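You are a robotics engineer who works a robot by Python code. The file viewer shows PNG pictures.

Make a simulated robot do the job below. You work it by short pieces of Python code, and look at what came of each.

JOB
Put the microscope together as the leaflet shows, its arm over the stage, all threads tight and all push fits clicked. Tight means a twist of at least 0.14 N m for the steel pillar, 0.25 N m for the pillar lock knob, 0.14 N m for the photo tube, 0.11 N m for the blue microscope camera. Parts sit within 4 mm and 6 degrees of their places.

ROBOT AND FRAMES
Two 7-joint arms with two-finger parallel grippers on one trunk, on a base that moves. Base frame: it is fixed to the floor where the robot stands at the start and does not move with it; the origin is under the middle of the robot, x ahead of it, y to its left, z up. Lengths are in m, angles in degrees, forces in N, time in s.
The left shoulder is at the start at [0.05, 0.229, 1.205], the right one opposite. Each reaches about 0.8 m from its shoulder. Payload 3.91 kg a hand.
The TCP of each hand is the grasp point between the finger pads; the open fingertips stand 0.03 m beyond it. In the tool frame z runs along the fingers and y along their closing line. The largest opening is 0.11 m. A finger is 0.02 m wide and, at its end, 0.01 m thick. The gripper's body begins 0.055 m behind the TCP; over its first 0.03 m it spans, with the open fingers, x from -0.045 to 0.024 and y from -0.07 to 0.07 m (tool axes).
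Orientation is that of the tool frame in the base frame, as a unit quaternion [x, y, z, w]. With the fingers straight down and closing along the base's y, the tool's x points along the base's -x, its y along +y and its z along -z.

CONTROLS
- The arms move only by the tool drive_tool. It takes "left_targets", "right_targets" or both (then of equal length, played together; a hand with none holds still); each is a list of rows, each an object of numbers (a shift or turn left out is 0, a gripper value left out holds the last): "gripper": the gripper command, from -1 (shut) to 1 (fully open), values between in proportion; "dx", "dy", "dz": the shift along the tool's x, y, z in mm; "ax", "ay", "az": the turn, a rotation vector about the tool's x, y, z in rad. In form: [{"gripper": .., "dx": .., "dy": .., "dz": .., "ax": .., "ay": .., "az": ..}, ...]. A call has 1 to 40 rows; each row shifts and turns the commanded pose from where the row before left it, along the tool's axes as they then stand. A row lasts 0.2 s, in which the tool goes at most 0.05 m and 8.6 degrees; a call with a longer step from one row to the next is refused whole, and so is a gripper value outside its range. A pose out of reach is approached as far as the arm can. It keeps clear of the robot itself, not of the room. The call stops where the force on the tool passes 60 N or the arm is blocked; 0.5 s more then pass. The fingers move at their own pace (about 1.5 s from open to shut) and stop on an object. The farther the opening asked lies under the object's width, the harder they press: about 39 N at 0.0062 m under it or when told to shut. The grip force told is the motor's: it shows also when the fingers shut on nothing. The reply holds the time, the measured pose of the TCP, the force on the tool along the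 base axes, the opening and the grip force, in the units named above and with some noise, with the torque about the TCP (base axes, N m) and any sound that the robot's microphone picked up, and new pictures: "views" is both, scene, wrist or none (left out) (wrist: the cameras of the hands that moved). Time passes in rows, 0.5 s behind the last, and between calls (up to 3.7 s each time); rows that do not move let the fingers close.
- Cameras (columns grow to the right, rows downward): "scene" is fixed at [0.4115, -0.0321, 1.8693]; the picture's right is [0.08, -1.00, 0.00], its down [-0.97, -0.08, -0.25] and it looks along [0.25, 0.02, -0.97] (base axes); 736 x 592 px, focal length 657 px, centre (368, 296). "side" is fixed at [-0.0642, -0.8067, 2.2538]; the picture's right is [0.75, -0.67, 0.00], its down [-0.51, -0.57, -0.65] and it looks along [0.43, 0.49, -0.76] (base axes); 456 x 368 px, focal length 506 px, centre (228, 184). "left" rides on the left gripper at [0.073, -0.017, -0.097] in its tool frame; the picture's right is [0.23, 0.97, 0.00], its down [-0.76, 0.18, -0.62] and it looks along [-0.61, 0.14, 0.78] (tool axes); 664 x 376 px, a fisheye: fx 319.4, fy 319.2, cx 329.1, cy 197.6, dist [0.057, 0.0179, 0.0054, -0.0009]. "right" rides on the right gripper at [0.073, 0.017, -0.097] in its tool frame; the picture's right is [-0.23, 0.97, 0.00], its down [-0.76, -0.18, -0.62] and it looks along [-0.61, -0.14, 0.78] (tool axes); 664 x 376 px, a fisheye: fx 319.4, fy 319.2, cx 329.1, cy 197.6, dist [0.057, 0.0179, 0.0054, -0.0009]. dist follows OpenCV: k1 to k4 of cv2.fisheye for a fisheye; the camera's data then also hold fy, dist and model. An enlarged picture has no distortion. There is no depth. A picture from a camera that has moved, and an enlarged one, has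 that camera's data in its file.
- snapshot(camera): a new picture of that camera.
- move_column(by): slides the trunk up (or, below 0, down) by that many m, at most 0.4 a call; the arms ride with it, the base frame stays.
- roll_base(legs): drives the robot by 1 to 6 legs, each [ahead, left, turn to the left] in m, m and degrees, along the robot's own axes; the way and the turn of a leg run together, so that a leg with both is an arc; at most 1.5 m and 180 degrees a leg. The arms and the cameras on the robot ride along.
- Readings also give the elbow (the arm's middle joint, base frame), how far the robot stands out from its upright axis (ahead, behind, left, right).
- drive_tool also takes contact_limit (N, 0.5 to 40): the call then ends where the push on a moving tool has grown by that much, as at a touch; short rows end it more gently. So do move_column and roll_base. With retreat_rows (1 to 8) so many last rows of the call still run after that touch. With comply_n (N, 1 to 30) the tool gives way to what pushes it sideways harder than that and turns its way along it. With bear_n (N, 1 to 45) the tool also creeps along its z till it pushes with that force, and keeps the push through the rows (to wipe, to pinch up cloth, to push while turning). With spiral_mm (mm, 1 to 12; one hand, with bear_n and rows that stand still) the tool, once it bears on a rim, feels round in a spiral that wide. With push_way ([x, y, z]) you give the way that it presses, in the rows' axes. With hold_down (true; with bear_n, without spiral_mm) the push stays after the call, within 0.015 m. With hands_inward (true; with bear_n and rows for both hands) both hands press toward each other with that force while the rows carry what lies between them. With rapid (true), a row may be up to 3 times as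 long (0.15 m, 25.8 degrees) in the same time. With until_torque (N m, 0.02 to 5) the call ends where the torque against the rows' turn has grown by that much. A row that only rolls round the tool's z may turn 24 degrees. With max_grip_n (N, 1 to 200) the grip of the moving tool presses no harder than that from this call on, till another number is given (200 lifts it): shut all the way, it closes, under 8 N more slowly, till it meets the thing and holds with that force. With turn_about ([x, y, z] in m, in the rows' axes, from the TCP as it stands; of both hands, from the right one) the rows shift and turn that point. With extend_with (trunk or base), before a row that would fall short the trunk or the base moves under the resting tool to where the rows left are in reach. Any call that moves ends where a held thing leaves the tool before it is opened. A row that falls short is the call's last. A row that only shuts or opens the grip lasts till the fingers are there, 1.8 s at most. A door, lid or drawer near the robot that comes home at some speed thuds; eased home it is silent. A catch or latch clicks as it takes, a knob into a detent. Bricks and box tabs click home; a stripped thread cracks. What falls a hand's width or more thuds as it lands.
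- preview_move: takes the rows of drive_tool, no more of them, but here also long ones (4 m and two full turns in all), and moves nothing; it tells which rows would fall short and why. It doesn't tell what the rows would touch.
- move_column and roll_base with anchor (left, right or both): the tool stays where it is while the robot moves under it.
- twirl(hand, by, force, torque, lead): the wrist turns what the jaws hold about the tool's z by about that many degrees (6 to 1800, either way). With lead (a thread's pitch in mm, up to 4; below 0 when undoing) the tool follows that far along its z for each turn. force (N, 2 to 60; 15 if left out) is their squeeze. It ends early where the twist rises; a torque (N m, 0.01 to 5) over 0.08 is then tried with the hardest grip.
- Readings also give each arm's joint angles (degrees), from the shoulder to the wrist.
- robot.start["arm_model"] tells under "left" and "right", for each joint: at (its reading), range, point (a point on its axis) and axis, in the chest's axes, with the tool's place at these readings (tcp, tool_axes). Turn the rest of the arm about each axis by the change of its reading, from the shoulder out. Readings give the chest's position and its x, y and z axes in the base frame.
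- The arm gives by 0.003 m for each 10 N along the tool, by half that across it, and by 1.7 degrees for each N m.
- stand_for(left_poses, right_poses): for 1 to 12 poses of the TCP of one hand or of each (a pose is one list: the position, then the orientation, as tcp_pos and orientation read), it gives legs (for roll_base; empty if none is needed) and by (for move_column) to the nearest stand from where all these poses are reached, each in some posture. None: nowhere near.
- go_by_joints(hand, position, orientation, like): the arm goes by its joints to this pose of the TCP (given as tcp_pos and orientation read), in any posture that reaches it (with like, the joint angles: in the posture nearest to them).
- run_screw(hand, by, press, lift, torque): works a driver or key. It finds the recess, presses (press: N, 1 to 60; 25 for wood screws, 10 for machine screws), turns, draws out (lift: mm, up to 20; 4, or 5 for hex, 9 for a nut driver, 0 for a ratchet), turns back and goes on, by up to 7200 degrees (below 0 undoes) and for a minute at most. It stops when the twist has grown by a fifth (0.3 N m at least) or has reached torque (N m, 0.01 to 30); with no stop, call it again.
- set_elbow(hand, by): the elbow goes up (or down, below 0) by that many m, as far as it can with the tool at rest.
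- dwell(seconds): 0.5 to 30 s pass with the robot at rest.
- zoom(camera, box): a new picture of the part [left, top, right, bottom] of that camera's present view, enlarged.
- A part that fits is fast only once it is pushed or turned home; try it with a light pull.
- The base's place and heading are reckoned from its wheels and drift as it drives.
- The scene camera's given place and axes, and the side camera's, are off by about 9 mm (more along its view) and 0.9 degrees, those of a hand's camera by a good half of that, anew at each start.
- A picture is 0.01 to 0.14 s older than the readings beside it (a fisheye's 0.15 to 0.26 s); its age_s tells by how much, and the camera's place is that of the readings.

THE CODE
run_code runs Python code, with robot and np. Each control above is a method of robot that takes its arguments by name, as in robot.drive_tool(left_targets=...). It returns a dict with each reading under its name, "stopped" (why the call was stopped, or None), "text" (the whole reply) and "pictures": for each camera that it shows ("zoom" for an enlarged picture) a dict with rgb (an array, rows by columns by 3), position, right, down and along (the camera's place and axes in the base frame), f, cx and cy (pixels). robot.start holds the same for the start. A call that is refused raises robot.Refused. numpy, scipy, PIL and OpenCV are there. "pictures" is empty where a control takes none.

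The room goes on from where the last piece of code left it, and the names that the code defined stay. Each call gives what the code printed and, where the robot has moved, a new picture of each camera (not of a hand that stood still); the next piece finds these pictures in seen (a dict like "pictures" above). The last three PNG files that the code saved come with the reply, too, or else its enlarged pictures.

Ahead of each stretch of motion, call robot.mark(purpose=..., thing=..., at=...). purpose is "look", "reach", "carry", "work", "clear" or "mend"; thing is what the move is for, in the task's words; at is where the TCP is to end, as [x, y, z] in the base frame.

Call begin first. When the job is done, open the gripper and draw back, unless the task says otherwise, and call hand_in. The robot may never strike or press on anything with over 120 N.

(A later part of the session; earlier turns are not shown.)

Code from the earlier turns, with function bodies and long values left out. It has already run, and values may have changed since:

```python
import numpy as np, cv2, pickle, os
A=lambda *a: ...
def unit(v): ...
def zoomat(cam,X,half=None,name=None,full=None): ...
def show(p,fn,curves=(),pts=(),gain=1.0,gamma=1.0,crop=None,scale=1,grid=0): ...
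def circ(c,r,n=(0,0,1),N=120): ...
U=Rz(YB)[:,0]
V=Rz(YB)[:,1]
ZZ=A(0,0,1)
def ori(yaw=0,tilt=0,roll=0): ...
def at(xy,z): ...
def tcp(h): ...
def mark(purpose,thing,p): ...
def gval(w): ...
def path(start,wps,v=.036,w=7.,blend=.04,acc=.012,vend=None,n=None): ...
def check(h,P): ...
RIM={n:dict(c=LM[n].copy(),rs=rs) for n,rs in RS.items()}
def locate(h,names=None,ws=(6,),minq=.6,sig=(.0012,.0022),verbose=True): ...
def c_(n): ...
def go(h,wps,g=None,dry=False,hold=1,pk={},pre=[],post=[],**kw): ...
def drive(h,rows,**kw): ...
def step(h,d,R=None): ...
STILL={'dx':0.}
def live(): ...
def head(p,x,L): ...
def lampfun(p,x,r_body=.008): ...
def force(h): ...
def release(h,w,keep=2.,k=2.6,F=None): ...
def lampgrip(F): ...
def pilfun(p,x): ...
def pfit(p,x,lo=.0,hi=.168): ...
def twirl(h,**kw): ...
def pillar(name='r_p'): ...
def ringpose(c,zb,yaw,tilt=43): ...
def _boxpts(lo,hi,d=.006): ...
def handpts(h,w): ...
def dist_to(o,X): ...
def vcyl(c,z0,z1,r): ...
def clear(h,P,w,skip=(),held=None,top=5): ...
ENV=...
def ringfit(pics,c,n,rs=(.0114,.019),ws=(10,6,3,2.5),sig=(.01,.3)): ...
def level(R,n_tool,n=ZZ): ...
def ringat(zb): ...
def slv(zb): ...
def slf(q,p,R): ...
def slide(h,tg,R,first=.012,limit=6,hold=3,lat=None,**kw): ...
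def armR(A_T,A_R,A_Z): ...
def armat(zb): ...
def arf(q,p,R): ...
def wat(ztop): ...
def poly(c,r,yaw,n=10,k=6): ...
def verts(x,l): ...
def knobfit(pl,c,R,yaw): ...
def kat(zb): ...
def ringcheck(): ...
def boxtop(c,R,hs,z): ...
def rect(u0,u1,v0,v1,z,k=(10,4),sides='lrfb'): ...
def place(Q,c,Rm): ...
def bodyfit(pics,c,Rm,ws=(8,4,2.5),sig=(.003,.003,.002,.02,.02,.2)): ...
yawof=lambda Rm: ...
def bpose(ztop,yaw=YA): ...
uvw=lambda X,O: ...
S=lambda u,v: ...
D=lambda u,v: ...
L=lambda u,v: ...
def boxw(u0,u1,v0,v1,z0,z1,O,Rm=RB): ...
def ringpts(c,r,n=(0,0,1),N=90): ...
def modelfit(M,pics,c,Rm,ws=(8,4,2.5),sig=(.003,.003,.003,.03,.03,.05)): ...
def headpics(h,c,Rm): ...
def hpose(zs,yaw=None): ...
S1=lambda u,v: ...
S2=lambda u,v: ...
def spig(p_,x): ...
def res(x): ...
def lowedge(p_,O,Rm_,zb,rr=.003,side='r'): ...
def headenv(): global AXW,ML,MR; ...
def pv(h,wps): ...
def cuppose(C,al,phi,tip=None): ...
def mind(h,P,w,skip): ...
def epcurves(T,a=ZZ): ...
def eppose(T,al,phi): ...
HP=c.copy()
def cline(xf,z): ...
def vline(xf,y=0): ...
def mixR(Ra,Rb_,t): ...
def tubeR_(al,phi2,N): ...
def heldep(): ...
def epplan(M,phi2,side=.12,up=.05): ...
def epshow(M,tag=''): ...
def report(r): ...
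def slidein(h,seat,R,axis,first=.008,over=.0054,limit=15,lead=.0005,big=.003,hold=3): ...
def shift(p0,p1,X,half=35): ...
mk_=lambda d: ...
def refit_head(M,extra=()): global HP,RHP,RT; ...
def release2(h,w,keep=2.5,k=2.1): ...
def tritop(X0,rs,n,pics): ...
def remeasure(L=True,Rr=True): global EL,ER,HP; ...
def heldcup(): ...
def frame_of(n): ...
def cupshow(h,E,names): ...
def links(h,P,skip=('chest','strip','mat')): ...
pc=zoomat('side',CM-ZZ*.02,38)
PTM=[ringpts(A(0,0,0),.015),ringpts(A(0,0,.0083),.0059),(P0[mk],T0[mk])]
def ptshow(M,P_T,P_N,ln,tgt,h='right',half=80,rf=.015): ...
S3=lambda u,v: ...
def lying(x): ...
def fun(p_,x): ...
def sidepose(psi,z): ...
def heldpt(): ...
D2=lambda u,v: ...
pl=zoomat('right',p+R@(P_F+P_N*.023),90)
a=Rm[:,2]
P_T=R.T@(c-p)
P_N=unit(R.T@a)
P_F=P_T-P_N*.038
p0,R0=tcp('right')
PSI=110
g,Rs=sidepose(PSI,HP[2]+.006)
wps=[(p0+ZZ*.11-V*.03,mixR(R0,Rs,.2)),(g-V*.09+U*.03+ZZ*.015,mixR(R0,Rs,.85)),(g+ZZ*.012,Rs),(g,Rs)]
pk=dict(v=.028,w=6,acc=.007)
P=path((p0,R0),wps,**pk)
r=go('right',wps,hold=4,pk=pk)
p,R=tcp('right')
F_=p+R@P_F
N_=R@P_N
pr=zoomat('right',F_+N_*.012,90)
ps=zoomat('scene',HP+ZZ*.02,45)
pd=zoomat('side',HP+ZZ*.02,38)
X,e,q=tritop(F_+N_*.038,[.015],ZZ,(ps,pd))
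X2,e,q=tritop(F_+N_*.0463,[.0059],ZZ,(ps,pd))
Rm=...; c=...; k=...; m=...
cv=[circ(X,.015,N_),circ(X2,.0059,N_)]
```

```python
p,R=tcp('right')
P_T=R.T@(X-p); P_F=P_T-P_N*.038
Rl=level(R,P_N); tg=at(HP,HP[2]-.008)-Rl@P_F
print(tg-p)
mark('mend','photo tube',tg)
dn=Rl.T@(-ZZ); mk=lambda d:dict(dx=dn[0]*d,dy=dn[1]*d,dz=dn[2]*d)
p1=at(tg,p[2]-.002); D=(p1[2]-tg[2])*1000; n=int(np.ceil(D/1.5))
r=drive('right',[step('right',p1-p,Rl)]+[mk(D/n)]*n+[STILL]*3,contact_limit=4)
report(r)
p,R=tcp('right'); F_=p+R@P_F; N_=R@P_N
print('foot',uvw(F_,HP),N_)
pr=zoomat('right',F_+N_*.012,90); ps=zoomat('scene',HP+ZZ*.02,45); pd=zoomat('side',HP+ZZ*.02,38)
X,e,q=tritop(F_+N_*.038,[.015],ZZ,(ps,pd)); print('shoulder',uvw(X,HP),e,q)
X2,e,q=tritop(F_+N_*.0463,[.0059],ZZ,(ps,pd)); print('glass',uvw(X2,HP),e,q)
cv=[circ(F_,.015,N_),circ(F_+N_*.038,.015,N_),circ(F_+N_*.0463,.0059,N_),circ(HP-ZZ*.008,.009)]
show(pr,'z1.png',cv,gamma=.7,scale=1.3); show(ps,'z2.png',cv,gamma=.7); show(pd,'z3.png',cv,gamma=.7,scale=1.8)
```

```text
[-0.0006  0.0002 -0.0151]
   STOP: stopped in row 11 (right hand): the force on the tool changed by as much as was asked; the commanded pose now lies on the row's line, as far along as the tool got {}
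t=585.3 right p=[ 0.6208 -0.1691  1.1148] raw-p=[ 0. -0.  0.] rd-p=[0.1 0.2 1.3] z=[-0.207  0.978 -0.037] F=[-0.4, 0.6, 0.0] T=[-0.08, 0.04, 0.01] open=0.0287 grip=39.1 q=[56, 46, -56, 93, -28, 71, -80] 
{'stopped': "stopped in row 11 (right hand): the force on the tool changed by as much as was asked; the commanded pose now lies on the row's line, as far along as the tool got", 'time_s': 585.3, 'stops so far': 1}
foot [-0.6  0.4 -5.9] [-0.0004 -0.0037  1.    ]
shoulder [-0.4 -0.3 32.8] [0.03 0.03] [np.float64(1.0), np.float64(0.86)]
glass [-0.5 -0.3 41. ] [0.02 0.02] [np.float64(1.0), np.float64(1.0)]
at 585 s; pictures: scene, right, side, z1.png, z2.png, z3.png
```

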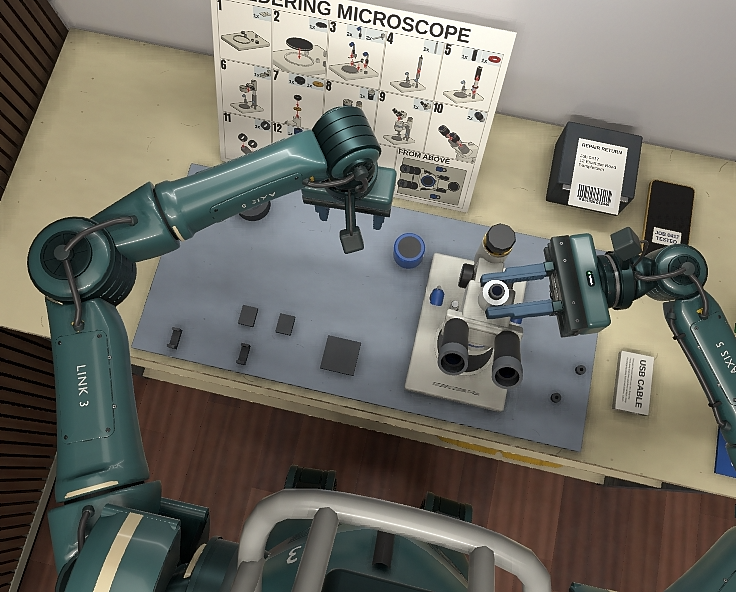

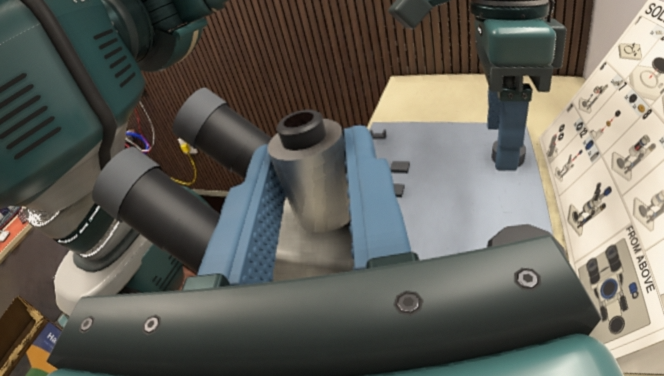

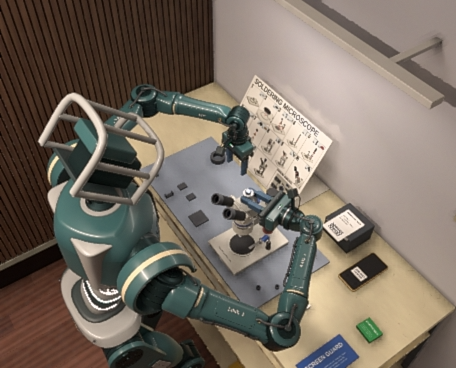

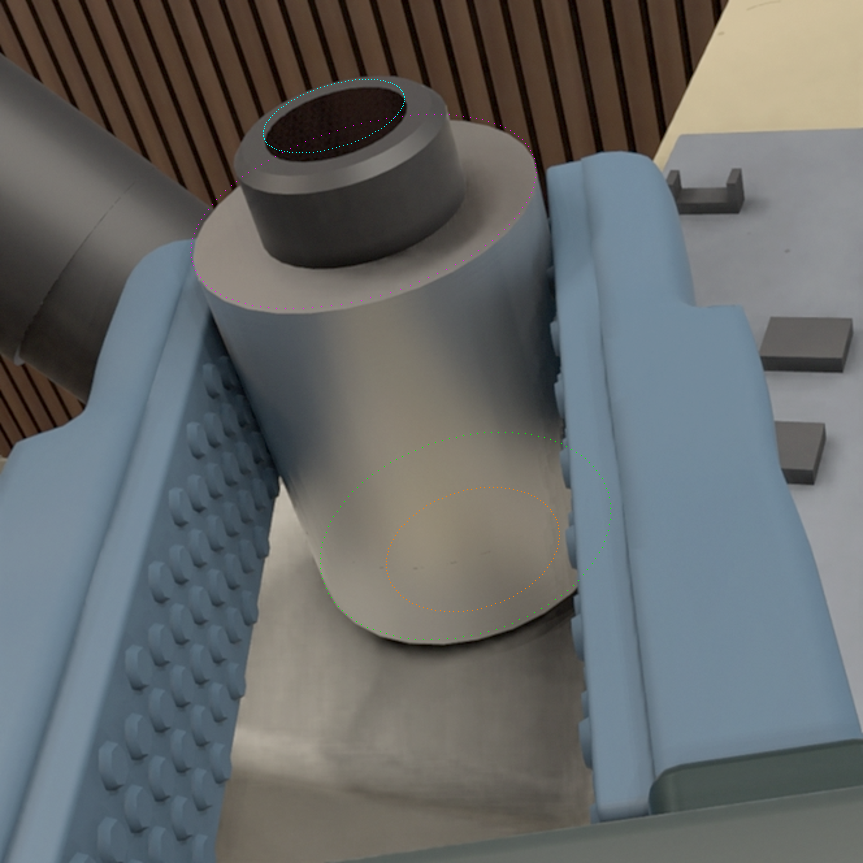

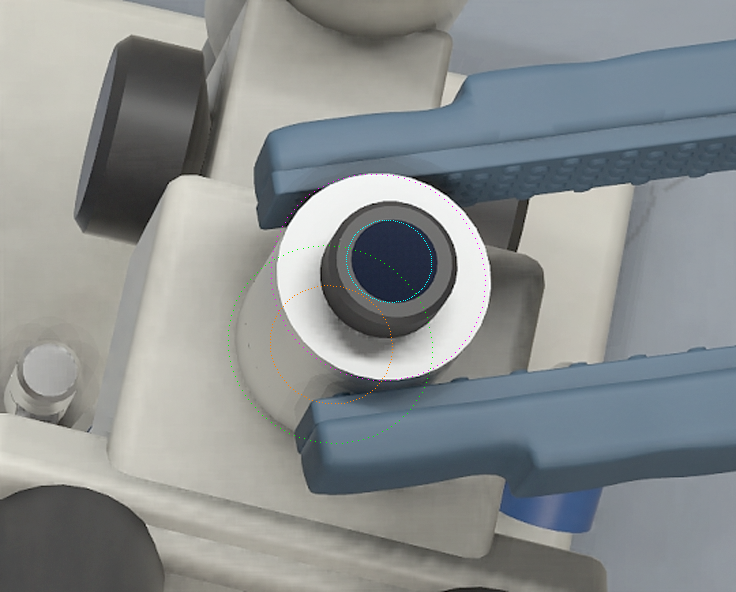

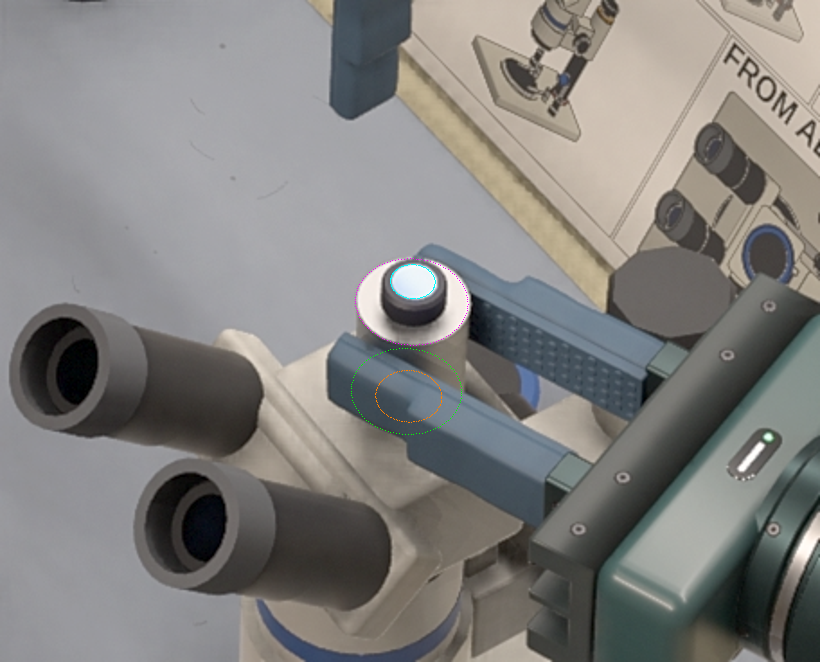

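```python
TS=X.copy()  # shoulder centre
AX=at(HP,TS[2])
ENV['ptube']=('cyl',) if False else None
ENV.pop('ptube')
print({k:ENV[k] for k in ('hstud','pillar','cupL','tubeR')})
p,R=tcp('right'); piv=AX-ZZ*.015; Q0=R.T@(piv-p); print(Q0)
Rt=ori(PSI-180); Q1=A(0,0,.020)
wps=[]
for t in (.17,.33,.5,.67,.83,1):
    Rr=mixR(R,Rt,t); wps.append((piv-Rr@(Q0*(1-t)+Q1*t),Rr))
pk=dict(v=.02,w=7,blend=.004,acc=.01)
P=path((p,R),wps,**pk); print(len(P),clear('right',P,.044),links('right',P),check('right',P))
for p_,R_ in P: print((R_.T@(piv-p_)*1000).round(1),R_[:,2].round(2))
gt=wps[-1][0]
for dz in (0,-.003):
    print(clear('right',[(gt+ZZ*dz,ori(y)) for y in range(0,360,10)],.040))
show(pl,'z1.png',[],gamma=.7,scale=.3)
```

```text
{'hstud': ('cyl', array([ 0.6174, -0.1515,  1.0897]), array([ 0.6174, -0.1515,  1.0977]), 0.009), 'pillar': ('cyl', array([ 0.7065, -0.1651,  0.881 ]), array([ 0.7065, -0.1651,  1.051 ]), 0.011), 'cupL': ('cyl', array([ 0.5423, -0.1083,  1.1211]), array([ 0.5311, -0.1065,  1.1324]), 0.017), 'tubeR': ('cyl', array([ 0.5707, -0.1751,  1.0829]), array([ 0.5512, -0.1718,  1.1027]), 0.015)}
[0.0014 0.0004 0.018 ]
16 clear: headP 7 (finger@6), tubeR 9 (finger@0), head 10 (finger@6.5), hstud 13 (finger@7.5), epR 21 (finger@0) forearm: armK 129, head 130, headP 132 elbow [ 0.47 -0.41  1.32] model: margin 28 err 0.0 elbow z>=1.09 q=[ 118.   26. -103.  100.  -65.   87.  -39.]
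[ 1.4  0.4 18. ] [-0.21  0.98 -0.04]
[ 1.4  0.4 18. ] [-0.21  0.98 -0.07]
[ 1.3  0.4 18. ] [-0.2   0.97 -0.15]
[ 1.2  0.3 18.3] [-0.2   0.94 -0.27]
[ 1.1  0.3 18.3] [-0.19  0.91 -0.38]
[ 1.   0.3 18.6] [-0.18  0.85 -0.49]
[ 0.9  0.2 18.6] [-0.17  0.79 -0.59]
[ 0.7  0.2 18.8] [-0.15  0.72 -0.68]
[ 0.6  0.2 19. ] [-0.13  0.64 -0.76]
[ 0.5  0.2 19.1] [-0.11  0.54 -0.83]
[ 0.4  0.1 19.3] [-0.09  0.44 -0.89]
[ 0.3  0.1 19.4] [-0.07  0.34 -0.94]
[ 0.2  0.1 19.6] [-0.05  0.23 -0.97]
[ 0.1  0.  19.7] [-0.02  0.11 -0.99]
[ 0.   0.  19.9] [-0.01  0.03 -1.  ]
[ 0. -0. 20.] [ 0. -0. -1.]
clear: headP 13 (finger@10.5), hstud 13 (finger@14.5), tubeR 15 (finger@10.5), tubeL 15 (finger@3.5), head 16 (finger@0)
clear: headP 10 (finger@10.5), hstud 12 (finger@14.5), head 13 (finger@0), tubeR 13 (finger@10.5), tubeL 13 (finger@3.5)
at 585 s; pictures: z1.png
```

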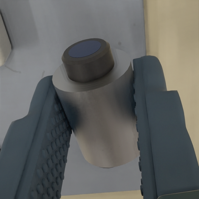

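```python
wps=[]
for t in (.17,.33,.5,.67,.83,1):
    Rr=mixR(R,Rt,t); wps.append((piv-Rr@(Q0*(1-t)+Q1*t)+ZZ*.003*np.sin(np.pi*t),Rr))
P=path((p,R),wps,**pk); print(len(P),clear('right',P,.045))
mark('mend','photo tube',wps[-1][0])
r=go('right',wps,hold=4,pk=pk,pre=[dict(gripper=gval(.045))])
report(r)
p,R=tcp('right'); print(uvw(p,AX),R[:,2])
pr=zoomat('right',AX-ZZ*.01,90); pd=zoomat('side',HP+ZZ*.02,38)
cv=[circ(AX,.015),circ(AX+ZZ*.0083,.0059),circ(AX-ZZ*.038,.015)]
show(pr,'z1.png',cv,gamma=.7,scale=1.3);show(pd,'z3.png',cv,gamma=.7,scale=1.8)
c,Rm,m,k,cv2=modelfit(PTM[:2],[pr],AX,np.eye(3),ws=(12,6,2.5),sig=(.002,.002,.0004,.003,.003,.001)); print(uvw(c,AX),'in tool',R.T@(c-p),Rm[:,2],m,k)
```

```text
16 clear: tubeR 8 (finger@0), headP 10 (finger@5.5), head 13 (finger@4.5), hstud 14 (finger@7), epR 21 (finger@0)
t=589.6 right p=[ 0.6176 -0.1517  1.1358] raw-p=[ 0.4 -1.6  1. ] rd-p=[-0.6  0.6 -0.8] z=[-0.003  0.002 -1.   ] F=[-0.5, 1.0, 0.6] T=[0.0, 0.0, -0.03] open=0.045 grip=0.1 q=[103, 28, -83, 100, -76, 100, -34] {'mean force': [-0.35, -0.03, -0.21]}
{'stopped': None, 'time_s': 589.6, 'stops so far': 1}
[ 0.2 -0.4  5.3] [-0.0033  0.0021 -1.    ]
[-0.5  0.4 -1.7] in tool [ 0.001  -0.0004  0.0069] [-0.0031  0.0107  0.9999] 0.38 183
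at 590 s; pictures: scene, right, side, z1.png, z3.png
```

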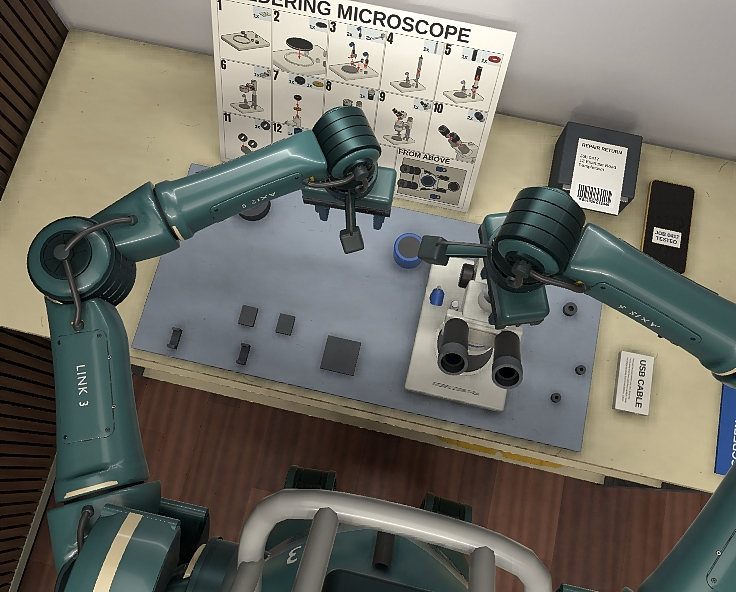

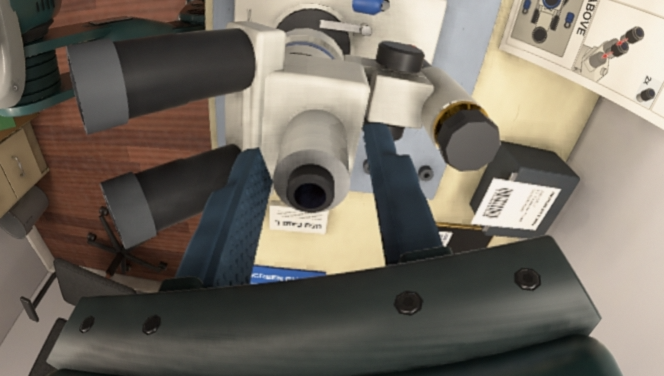

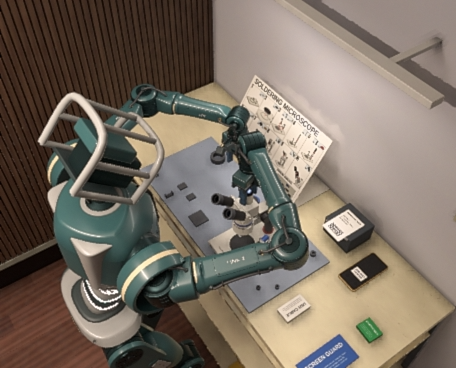

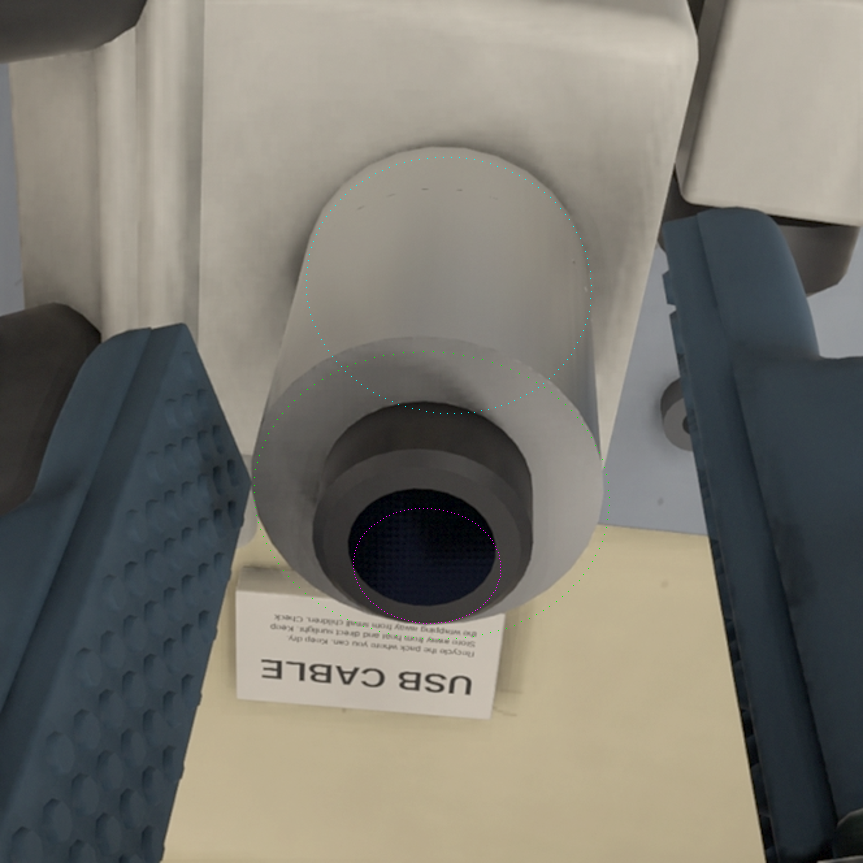

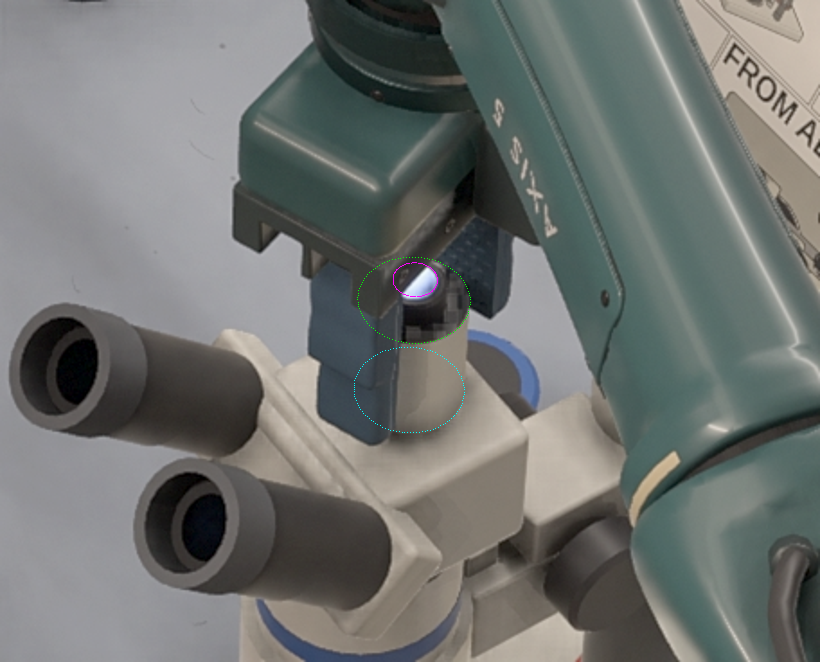

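```python
print(live())
try:
    print(locate('right',['knobCL','CL','CR'],ws=(8,4)))
except Exception as e: print('loc',e)
p,R=tcp('right'); print(uvw(p,AX),R[:,2])
pr=zoomat('right',AX-ZZ*.01,90)
M=PTM[:2]
c,Rm,m,k,cv2=modelfit(M,[pr],AX-ZZ*.0015,np.eye(3),ws=(12,6,2.5),sig=(.002,.002,.002,.002,.002,.001)); print(uvw(c,AX),'in tool',R.T@(c-p),Rm[:,2],m,k)
cv=[circ(c,.015),circ(c+ZZ*.0083,.0059),circ(c-ZZ*.038,.015)]
show(pr,'z1.png',cv,gamma=.7,scale=1.3);show(pd,'z3.png',cv,gamma=.7,crop=(160,110,300,270),scale=5)
```

```text
['cam', 'knobCL', 'knobCR', 'hholder', 'hstudP', 'CL', 'CR']
located right by ['knobCL'] res mm [0.02] tcp [ 0.6176 -0.1524  1.1366] shift [-0.4  0.9 -0.2] rot [0.05 0.02 0.  ]
{'knobCL': ({'position': array([ 0.6214, -0.0807,  1.234 ]), 'right': array([ 0.9997, -0.021 , -0.004 ]), 'down': array([-0.0139, -0.7836,  0.6212]), 'along': array([-0.0161, -0.621 , -0.7837]), 'f': 1537.0, 'cx': 124.5, 'cy': 1089.6, 'age_s': 0.22, 'rgb': array([[[162, 152, 135],
        [165, 155, 139],
        [164, 154, 138],
        ...,
        [168, 161, 146],
        [168, 161, 146],
        [168, 162, 147]],

       [[165, 153, 137],
        [166, 155, 139],
        [166, 156, 139],
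        ...,
        [171, 163, 148],
        [171, 163, 148],
        [170, 163, 149]],

       [[165, 154, 137],
        [165, 155, 138],
        [166, 156, 139],
        ...,
        [172, 164, 149],
        [173, 165, 151],
        [171, 163, 148]],

       ...,

       [[ 88,  84,  75],
        [ 86,  81,  72],
        [ 87,  82,  72],
        ...,
        [107,  99,  86],
        [108, 100,  87],
        [110, 101,  88]],

       [[ 86,  81,  72],
        [ 83,  80,  70],
        [ 81,  77,  68],
        ...,
        [107,  99,  86],
        [109, 100,  87],
        [110, 102,  88]],

       [[ 85,  80,  71],
        [ 82,  78,  69],
        [ 79,  76,  67],
        ...,
        [105,  98,  84],
        [107,  99,  86],
        [109, 101,  88]]], shape=(664, 664, 3), dtype=uint8), 'cam': 'right', 'box': [311, 0, 422, 111], 'ep': 1, 'view': 116, '_R': array([[ 0.9998, -0.0139, -0.0161],
       [-0.0209, -0.7836, -0.621 ],
       [-0.004 ,  0.6212, -0.7837]]), '_g': array([[[0.8016, 0.7754, 0.7325],
        [0.8032, 0.7777, 0.7352],
        [0.8045, 0.7794, 0.7368],
        ...,
        [0.8149, 0.7972, 0.7591],
        [0.8144, 0.7971, 0.7595],
        [0.814 , 0.7975, 0.7603]],

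       [[0.8035, 0.7766, 0.7337],
        [0.8046, 0.7786, 0.7357],
        [0.8055, 0.7804, 0.7372],
        ...,
        [0.8183, 0.7997, 0.762 ],
        [0.8177, 0.7995, 0.7623],
        [0.817 , 0.7994, 0.7625]],

       [[0.8051, 0.7783, 0.7347],
        [0.8057, 0.78  , 0.7361],
        [0.8064, 0.7815, 0.7373],
        ...,
        [0.8227, 0.8033, 0.7657],
        [0.8221, 0.8032, 0.7657],
        [0.8213, 0.8027, 0.7654]],

       ...,

       [[0.5897, 0.575 , 0.5419],
        [0.5868, 0.5716, 0.5381],
        [0.5842, 0.5677, 0.5342],
        ...,
        [0.6468, 0.6219, 0.5795],
        [0.6499, 0.6244, 0.5822],
        [0.6527, 0.6266, 0.5846]],

       [[0.5793, 0.5642, 0.5313],
        [0.5752, 0.5608, 0.5273],
        [0.5725, 0.558 , 0.5241],
        ...,
        [0.6471, 0.6231, 0.58  ],
        [0.6506, 0.6256, 0.5828],
        [0.6535, 0.6281, 0.5854]],

       [[0.575 , 0.5594, 0.5266],
        [0.5701, 0.556 , 0.5227],
        [0.5677, 0.5544, 0.5207],
        ...,
        [0.6458, 0.6229, 0.5791],
        [0.6495, 0.6251, 0.582 ],
        [0.6526, 0.6279, 0.5851]]], shape=(664, 664, 3))}, array([ 0.6594, -0.1303,  0.9017]), np.float64(0.8555555555555555), 0.21672511955114904)}
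[ 0.3 -1.   6.1] [-0.0044  0.0033 -1.    ]
[-0.4 -0.1 -0.8] in tool [ 0.001  -0.0004  0.0069] [-0.002   0.0088  1.    ] 0.37 185
at 590 s; pictures: z1.png, z3.png
```

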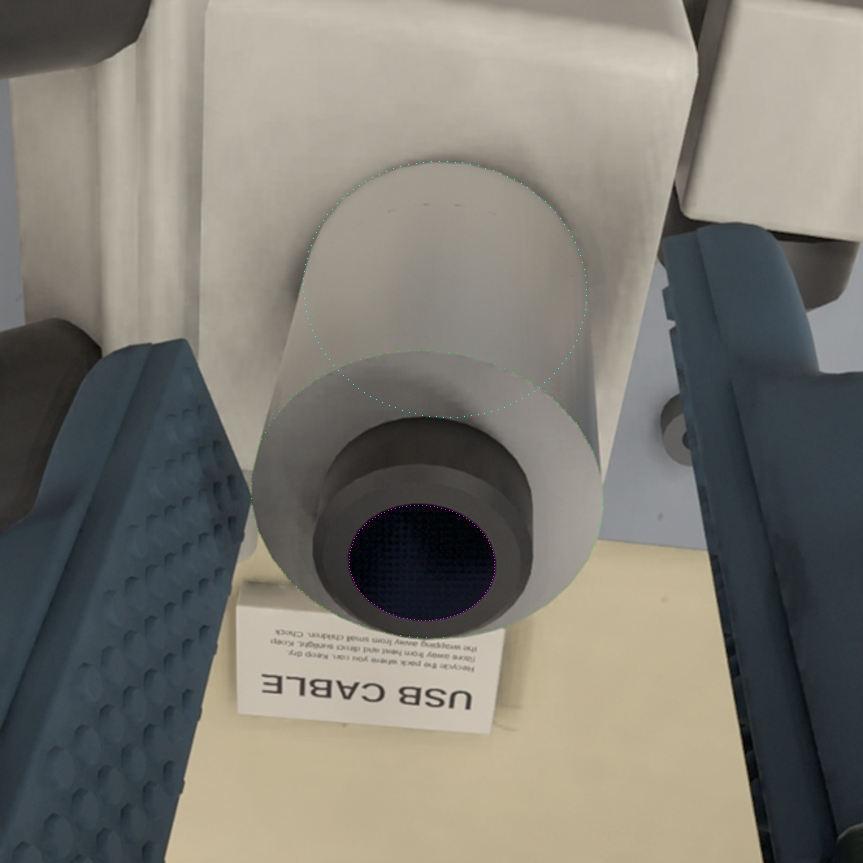

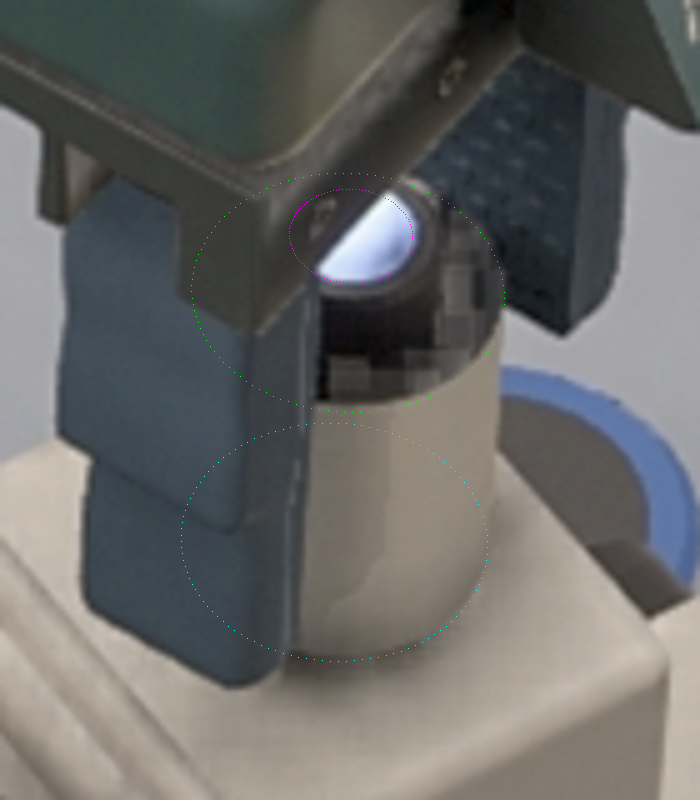

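```python
p,R=tcp('right')
tg=at(c,p[2]-.001); Rl=level(R,A(0,0,-1))
print(Rl[:,2],(tg-p)*1000)
mark('work','photo tube',tg-ZZ*.002)
s=step('right',tg-p,Rl); s['gripper']=gval(.036)
r=drive('right',[s,STILL])
r=twirl('right',by=1800,force=20,torque=.21,lead=1.0)
print(r['text'][:900]); report(r)
p,R=tcp('right'); print(uvw(p,AX))
pr=zoomat('right',AX-ZZ*.01,90); pd=zoomat('side',HP+ZZ*.02,38)
c2,Rm,m,k,cv2=modelfit(M,[pr],c-ZZ*.002,np.eye(3),ws=(12,6,2.5),sig=(.002,.002,.002,.002,.002,.001)); print(uvw(c2,HP),'in tool',R.T@(c2-p),Rm[:,2],m,k)
cv=[circ(at(HP,HP[2]+.030),.015),circ(at(HP,HP[2]+.0383),.0059),circ(HP-ZZ*.008,.015)]
show(pr,'z1.png',cv,gamma=.7,scale=1.3);show(pd,'z3.png',cv,gamma=.7,crop=(160,110,300,270),scale=5)
```

```text
[-0.  0. -1.] [-0.5871  0.9292 -1.    ]
t=590.1 right p=[ 0.6171 -0.1513  1.1355] raw-p=[ 0.1  0.4 -0.4] rd-p=[ 0.9 -0.3 -0.1] z=[ 0.003 -0.004 -1.   ] F=[0.0, 0.3, 0.0] T=[-0.01, 0.02, 0.01] open=0.0356 grip=0.0 q=[103, 27, -83, 101, -77, 100, -34] 
   STOP: the twist at the wrist rose to the torque asked for {'fingers rolled': 1042.0, 'strokes': 8}
t=656.8 right p=[ 0.6171 -0.1505  1.1331] raw-p=[0. 0. 0.] rd-p=[0.1 0.1 0.9] z=[-0.001 -0.003 -1.   ] F=[-0.1, 0.1, 0.7] T=[-0.02, 0.02, 0.02] open=0.0446 grip=0.1 q=[96, 26, -76, 101, -81, 106, 93] {'mean force': [0.13, 0.12, -0.04]}
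time_s: 656.8
left_tcp_pos: [0.7448, 0.0285, 1.0307]
left_orientation: [0.045, 0.999, 0.003, 0.0]
left_contact_force: [-0.4, -0.1, 0.3]
left_mean force: [0.02, -0.27, 0.23]
left_wrist_torque: [0.0, 0.01, 0.03]
left_opening: 0.0641
left_grasp_force: 0.1
left_joint angles: [93.0, 27.4, -91.7, 81.9, -87.5, 90.4, -123.4]
left_elbow: [0.586, 0.2837, 1.2195]
right_tcp_pos: [0.6187, -0.1525, 1.134]
right_orientation: [0.979, -0.205, 0.0, 0.001]
right_contact_force: [-0.1, 0.1, 0.7]
right_mean force: [0.13, 0.12, -0.04]
right_wrist_torque: [-0.02, 0.02, 0.02]
right_opening: 0.0446
right_grasp_force: 0.1
right_joint angles: [96.3, 26.1, -75.7, 100.6, -81.0, 105.8, 92.8]
right_elbow: [0.4955, -0.4107, 1.2377]
trunk travel left (down, up): [-0.424, 0.079]
robot x, y, heading: [0.214, -0.0211, -7.4]
stands out: [0.572, 0.295, 0.417, 0.411]
chest position: [0.2091, -0.0266, 1.205]
chest axes: [[0.991
{'stopped': 'the twist at the wrist rose to the torque asked for', 'time_s': 656.8, 'stops so far': 1, 'fingers rolled': 1042.0, 'strokes': 8}
[-0.5  0.8  2.6]
[-0.9  0.9 29.3] in tool [-0.0005  0.      0.0061] [ 0.0086 -0.0072  0.9999] 0.31 183
at 657 s; pictures: scene, right, side, z1.png, z3.png
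```

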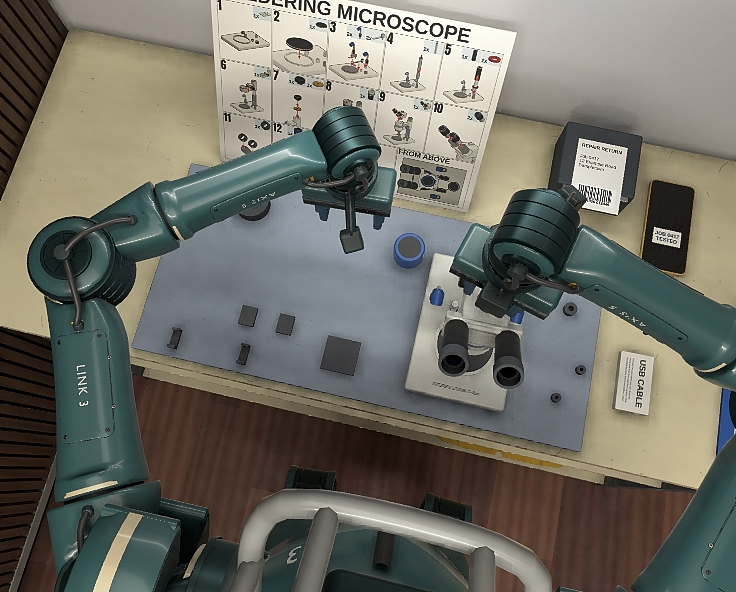

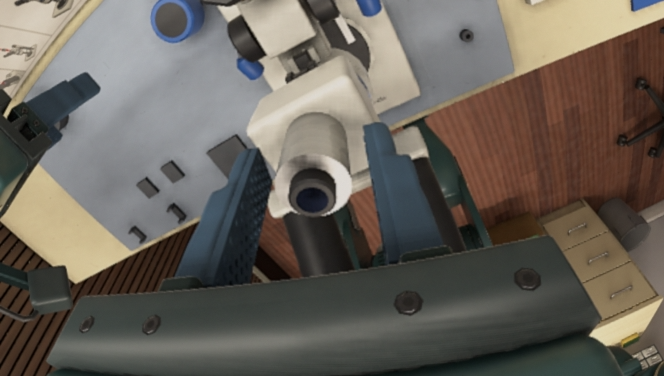

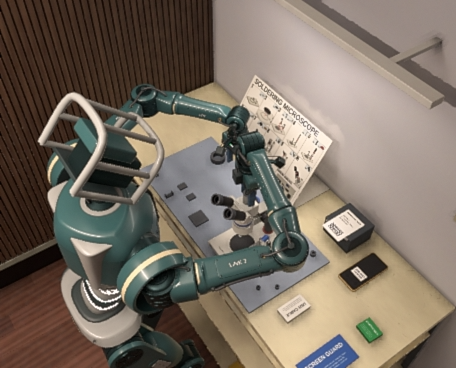

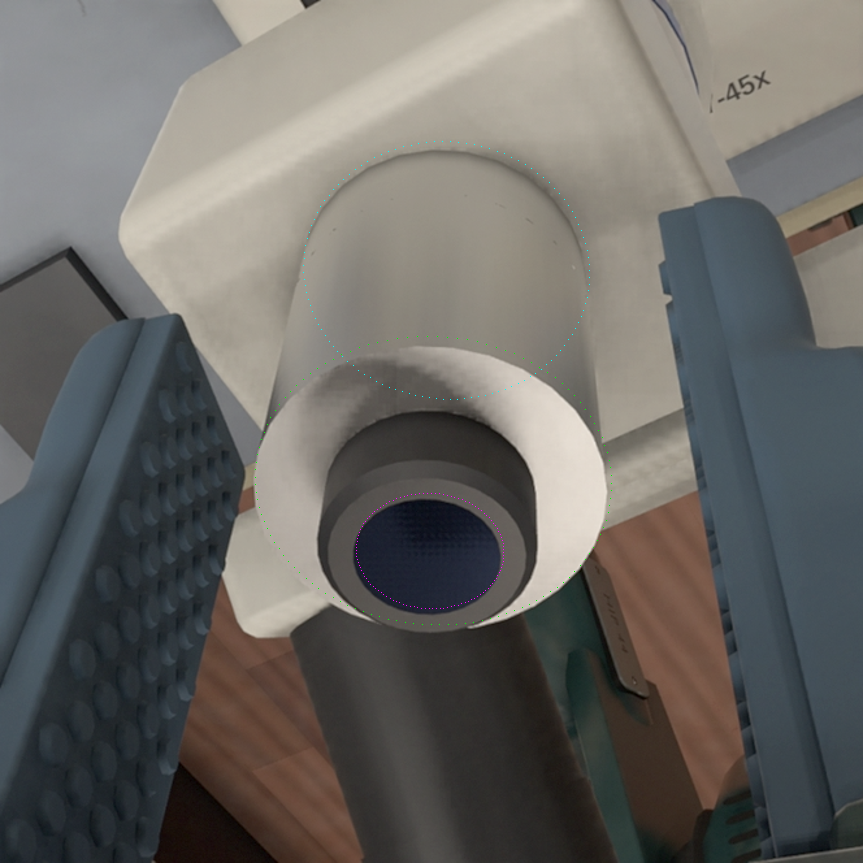

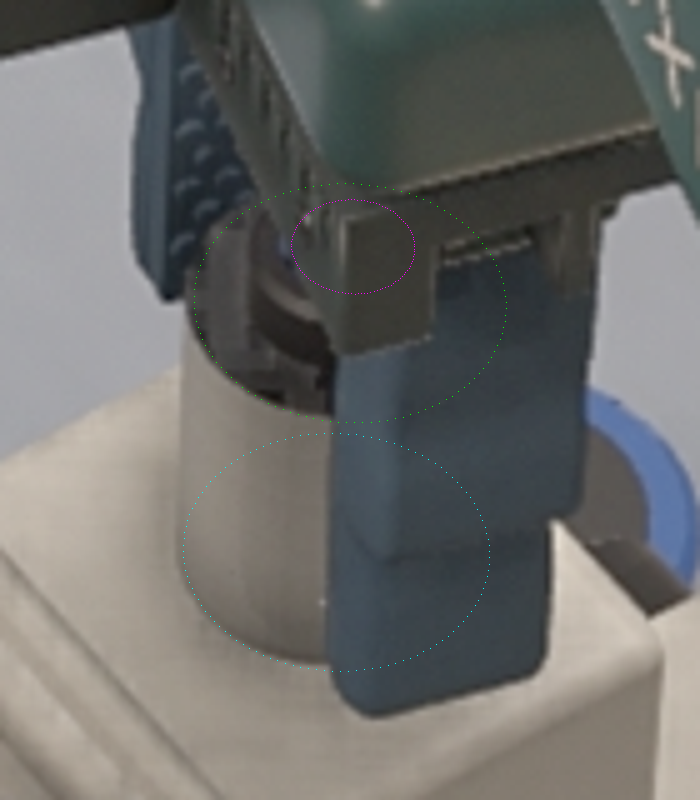

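```python
ENV['ptube']=('cyl',HP-ZZ*.008,HP+ZZ*.030,.015); ENV['ptneck']=('cyl',HP+ZZ*.030,HP+ZZ*.0383,.009)
p,R=tcp('right'); PARK=A(.60,-.40,1.19)
wps=[(p+ZZ*.06,R),(PARK,ori(8))]
pk=dict(v=.04,w=7,blend=.025,acc=.012)
P=path((p,R),wps,**pk); print(len(P),clear('right',P,.0446),links('right',P),check('right',P))
mark('clear','photo tube',PARK)
r=go('right',wps,hold=2,pk=pk)
report(r)
ps=zoomat('scene',HP+ZZ*.03-U*.03,75); pd=zoomat('side',HP+ZZ*.02-U*.03,45)
X,e,q=tritop(HP+ZZ*.030,[.015],ZZ,(ps,pd)); print('shoulder',uvw(X,HP),e,q)
X2,e,q=tritop(HP+ZZ*.0383,[.0059],ZZ,(ps,pd)); print('glass',uvw(X2,HP),e,q)
for n_ in ('CL','CR'):
    Xc,e,q=tritop(c_(n_),RIM[n_]['rs'],RIM[n_]['n'],(ps,pd)); print(n_,uvw(Xc,c_(n_)),e,q)
cv=[circ(X,.015),circ(X2,.0059),circ(X-ZZ*.038,.015)]+[circ(c_(n_),RIM[n_]['rs'][-1],RIM[n_]['n']) for n_ in ('CL','CR')]
show(ps,'z1.png',cv,gamma=.7,scale=1.2); show(pd,'z2.png',cv,gamma=.7,scale=1.8)
pc=zoomat('scene',c_('cam'),50); show(pc,'z3.png',[circ(c_('cam'),r_) for r_ in RIM['cam']['rs']],gamma=.7); print(RIM['cam'],ENV['cam'])
```

```text
29 clear: ptube 7 (finger@0), ptneck 13 (finger@0), head 13 (finger@0), hstud 14 (finger@0), headP 15 (finger@0) forearm: cupR 129, ptneck 134, epR 135 elbow [ 0.34 -0.48  1.39] model: margin 0 err 76.4 elbow z>=1.33 q=[ 147.   44. -147.   81.  -44.   91.  172.]
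30 rows; right hand would fall short: row 22, 23, 24, 25, 26 (row 22: joint 3, 7 at its end (1 is at the shoulder); short by 0.004 m and 3.0 degrees; another posture of the arm reaches the last pose; with extend_with the robot looks for a place from which the rows are in reach) model: margin 0 err 76.4 elbow z>=1.33 q=[ 147.   44. -147.   81.  -44.   91.  172.]
Traceback (most recent call last):
  File "code208", line 7, in <module>
    r=go('right',wps,hold=2,pk=pk)
RuntimeError: not moved
at 657 s; pictures: scene, side
```

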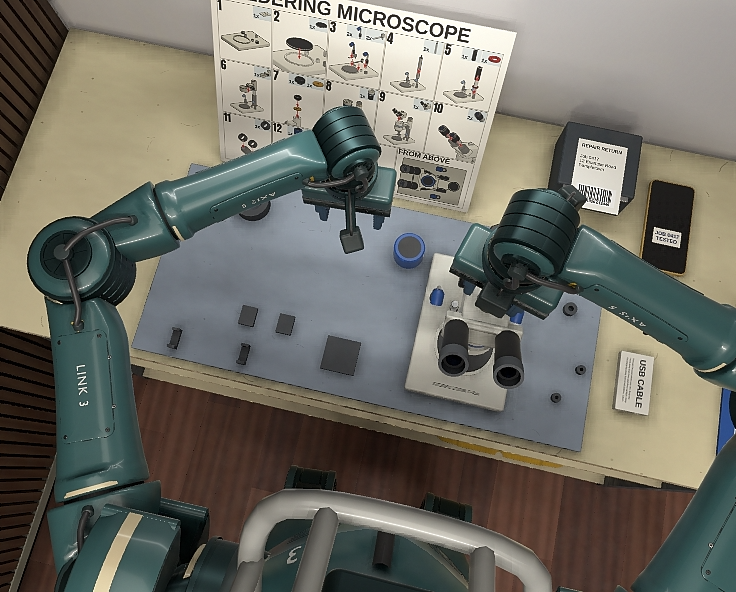

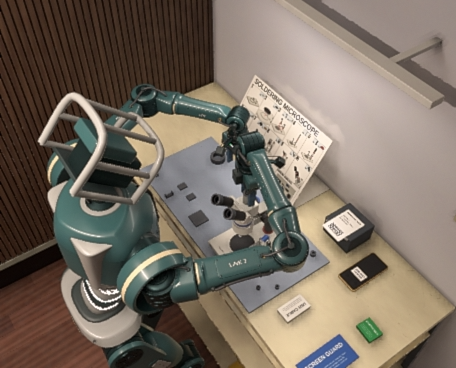

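```python
p,R=tcp('right'); PARK=A(.62,-.39,1.19)
wps=[(p+ZZ*.06,R),(PARK,R)]
P=path((p,R),wps,**pk); print(len(P),clear('right',P,.0446),links('right',P),check('right',P))
mark('clear','photo tube',PARK)
r=go('right',wps,hold=2,pk=pk)
report(r)
ps=zoomat('scene',HP+ZZ*.03-U*.03,75); pd=zoomat('side',HP+ZZ*.02-U*.03,45)
X,e,q=tritop(HP+ZZ*.030,[.015],ZZ,(ps,pd)); print('shoulder',uvw(X,HP),e,q)
X2,e,q=tritop(HP+ZZ*.0383,[.0059],ZZ,(ps,pd)); print('glass',uvw(X2,HP),e,q)
for n_ in ('CL','CR'):
    Xc,e,q=tritop(c_(n_),RIM[n_]['rs'],RIM[n_]['n'],(ps,pd)); print(n_,uvw(Xc,c_(n_)),e,q)
cv=[circ(X,.015),circ(X2,.0059),circ(X-ZZ*.038,.015)]+[circ(c_(n_),RIM[n_]['rs'][-1],RIM[n_]['n']) for n_ in ('CL','CR')]
show(ps,'z1.png',cv,gamma=.7,scale=1.2); show(pd,'z2.png',cv,gamma=.7,scale=1.8)
pc=zoomat('scene',c_('cam'),50); show(pc,'z3.png',[circ(c_('cam'),r_) for r_ in RIM['cam']['rs']],gamma=.7); print({k:v for k,v in RIM['cam'].items()},ENV['cam'])
```

```text
12 clear: ptube 7 (finger@0), ptneck 13 (finger@0), head 13 (finger@0), hstud 14 (finger@0), headP 15 (finger@0) forearm: cupR 129, ptneck 134, epR 135 elbow [ 0.36 -0.52  1.32] model: margin 15 err 0.0 elbow z>=1.32 q=[ 128.   55. -110.   93.  -68.  100.   53.]
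t=659.5 right p=[ 0.6204 -0.3898  1.1903] raw-p=[1.8 0.8 1.3] rd-p=[-1.8 -0.8  0.7] z=[-0.003 -0.002 -1.   ] F=[0.3, -0.2, 0.6] T=[-0.02, 0.01, -0.02] open=0.0446 grip=0.1 q=[115, 56, -92, 93, -75, 108, 56] {'mean force': [-0.21, -0.25, -0.46]}
{'stopped': None, 'time_s': 659.5, 'stops so far': 1}
shoulder [-0.8  0.7 30.4] [0.05 0.05] [np.float64(1.0), np.float64(0.76)]
glass [-0.8  0.8 38.5] [0.04 0.04] [np.float64(1.0), np.float64(1.0)]
CL [-1.5 -1.  -0. ] [0.06 0.06] [np.float64(0.97), np.float64(0.95)]
CR [ 0.  -1.6  0.2] [0.02 0.02] [np.float64(0.48), np.float64(0.94)]
{'c': array([ 0.7418, -0.0559,  0.9063]), 'rs': [0.0179, 0.022]} ('cyl', array([ 0.7418, -0.0559,  0.8611]), array([ 0.7418, -0.0559,  0.9063]), 0.024)
at 660 s; pictures: scene, right, side, z1.png, z2.png, z3.png
```

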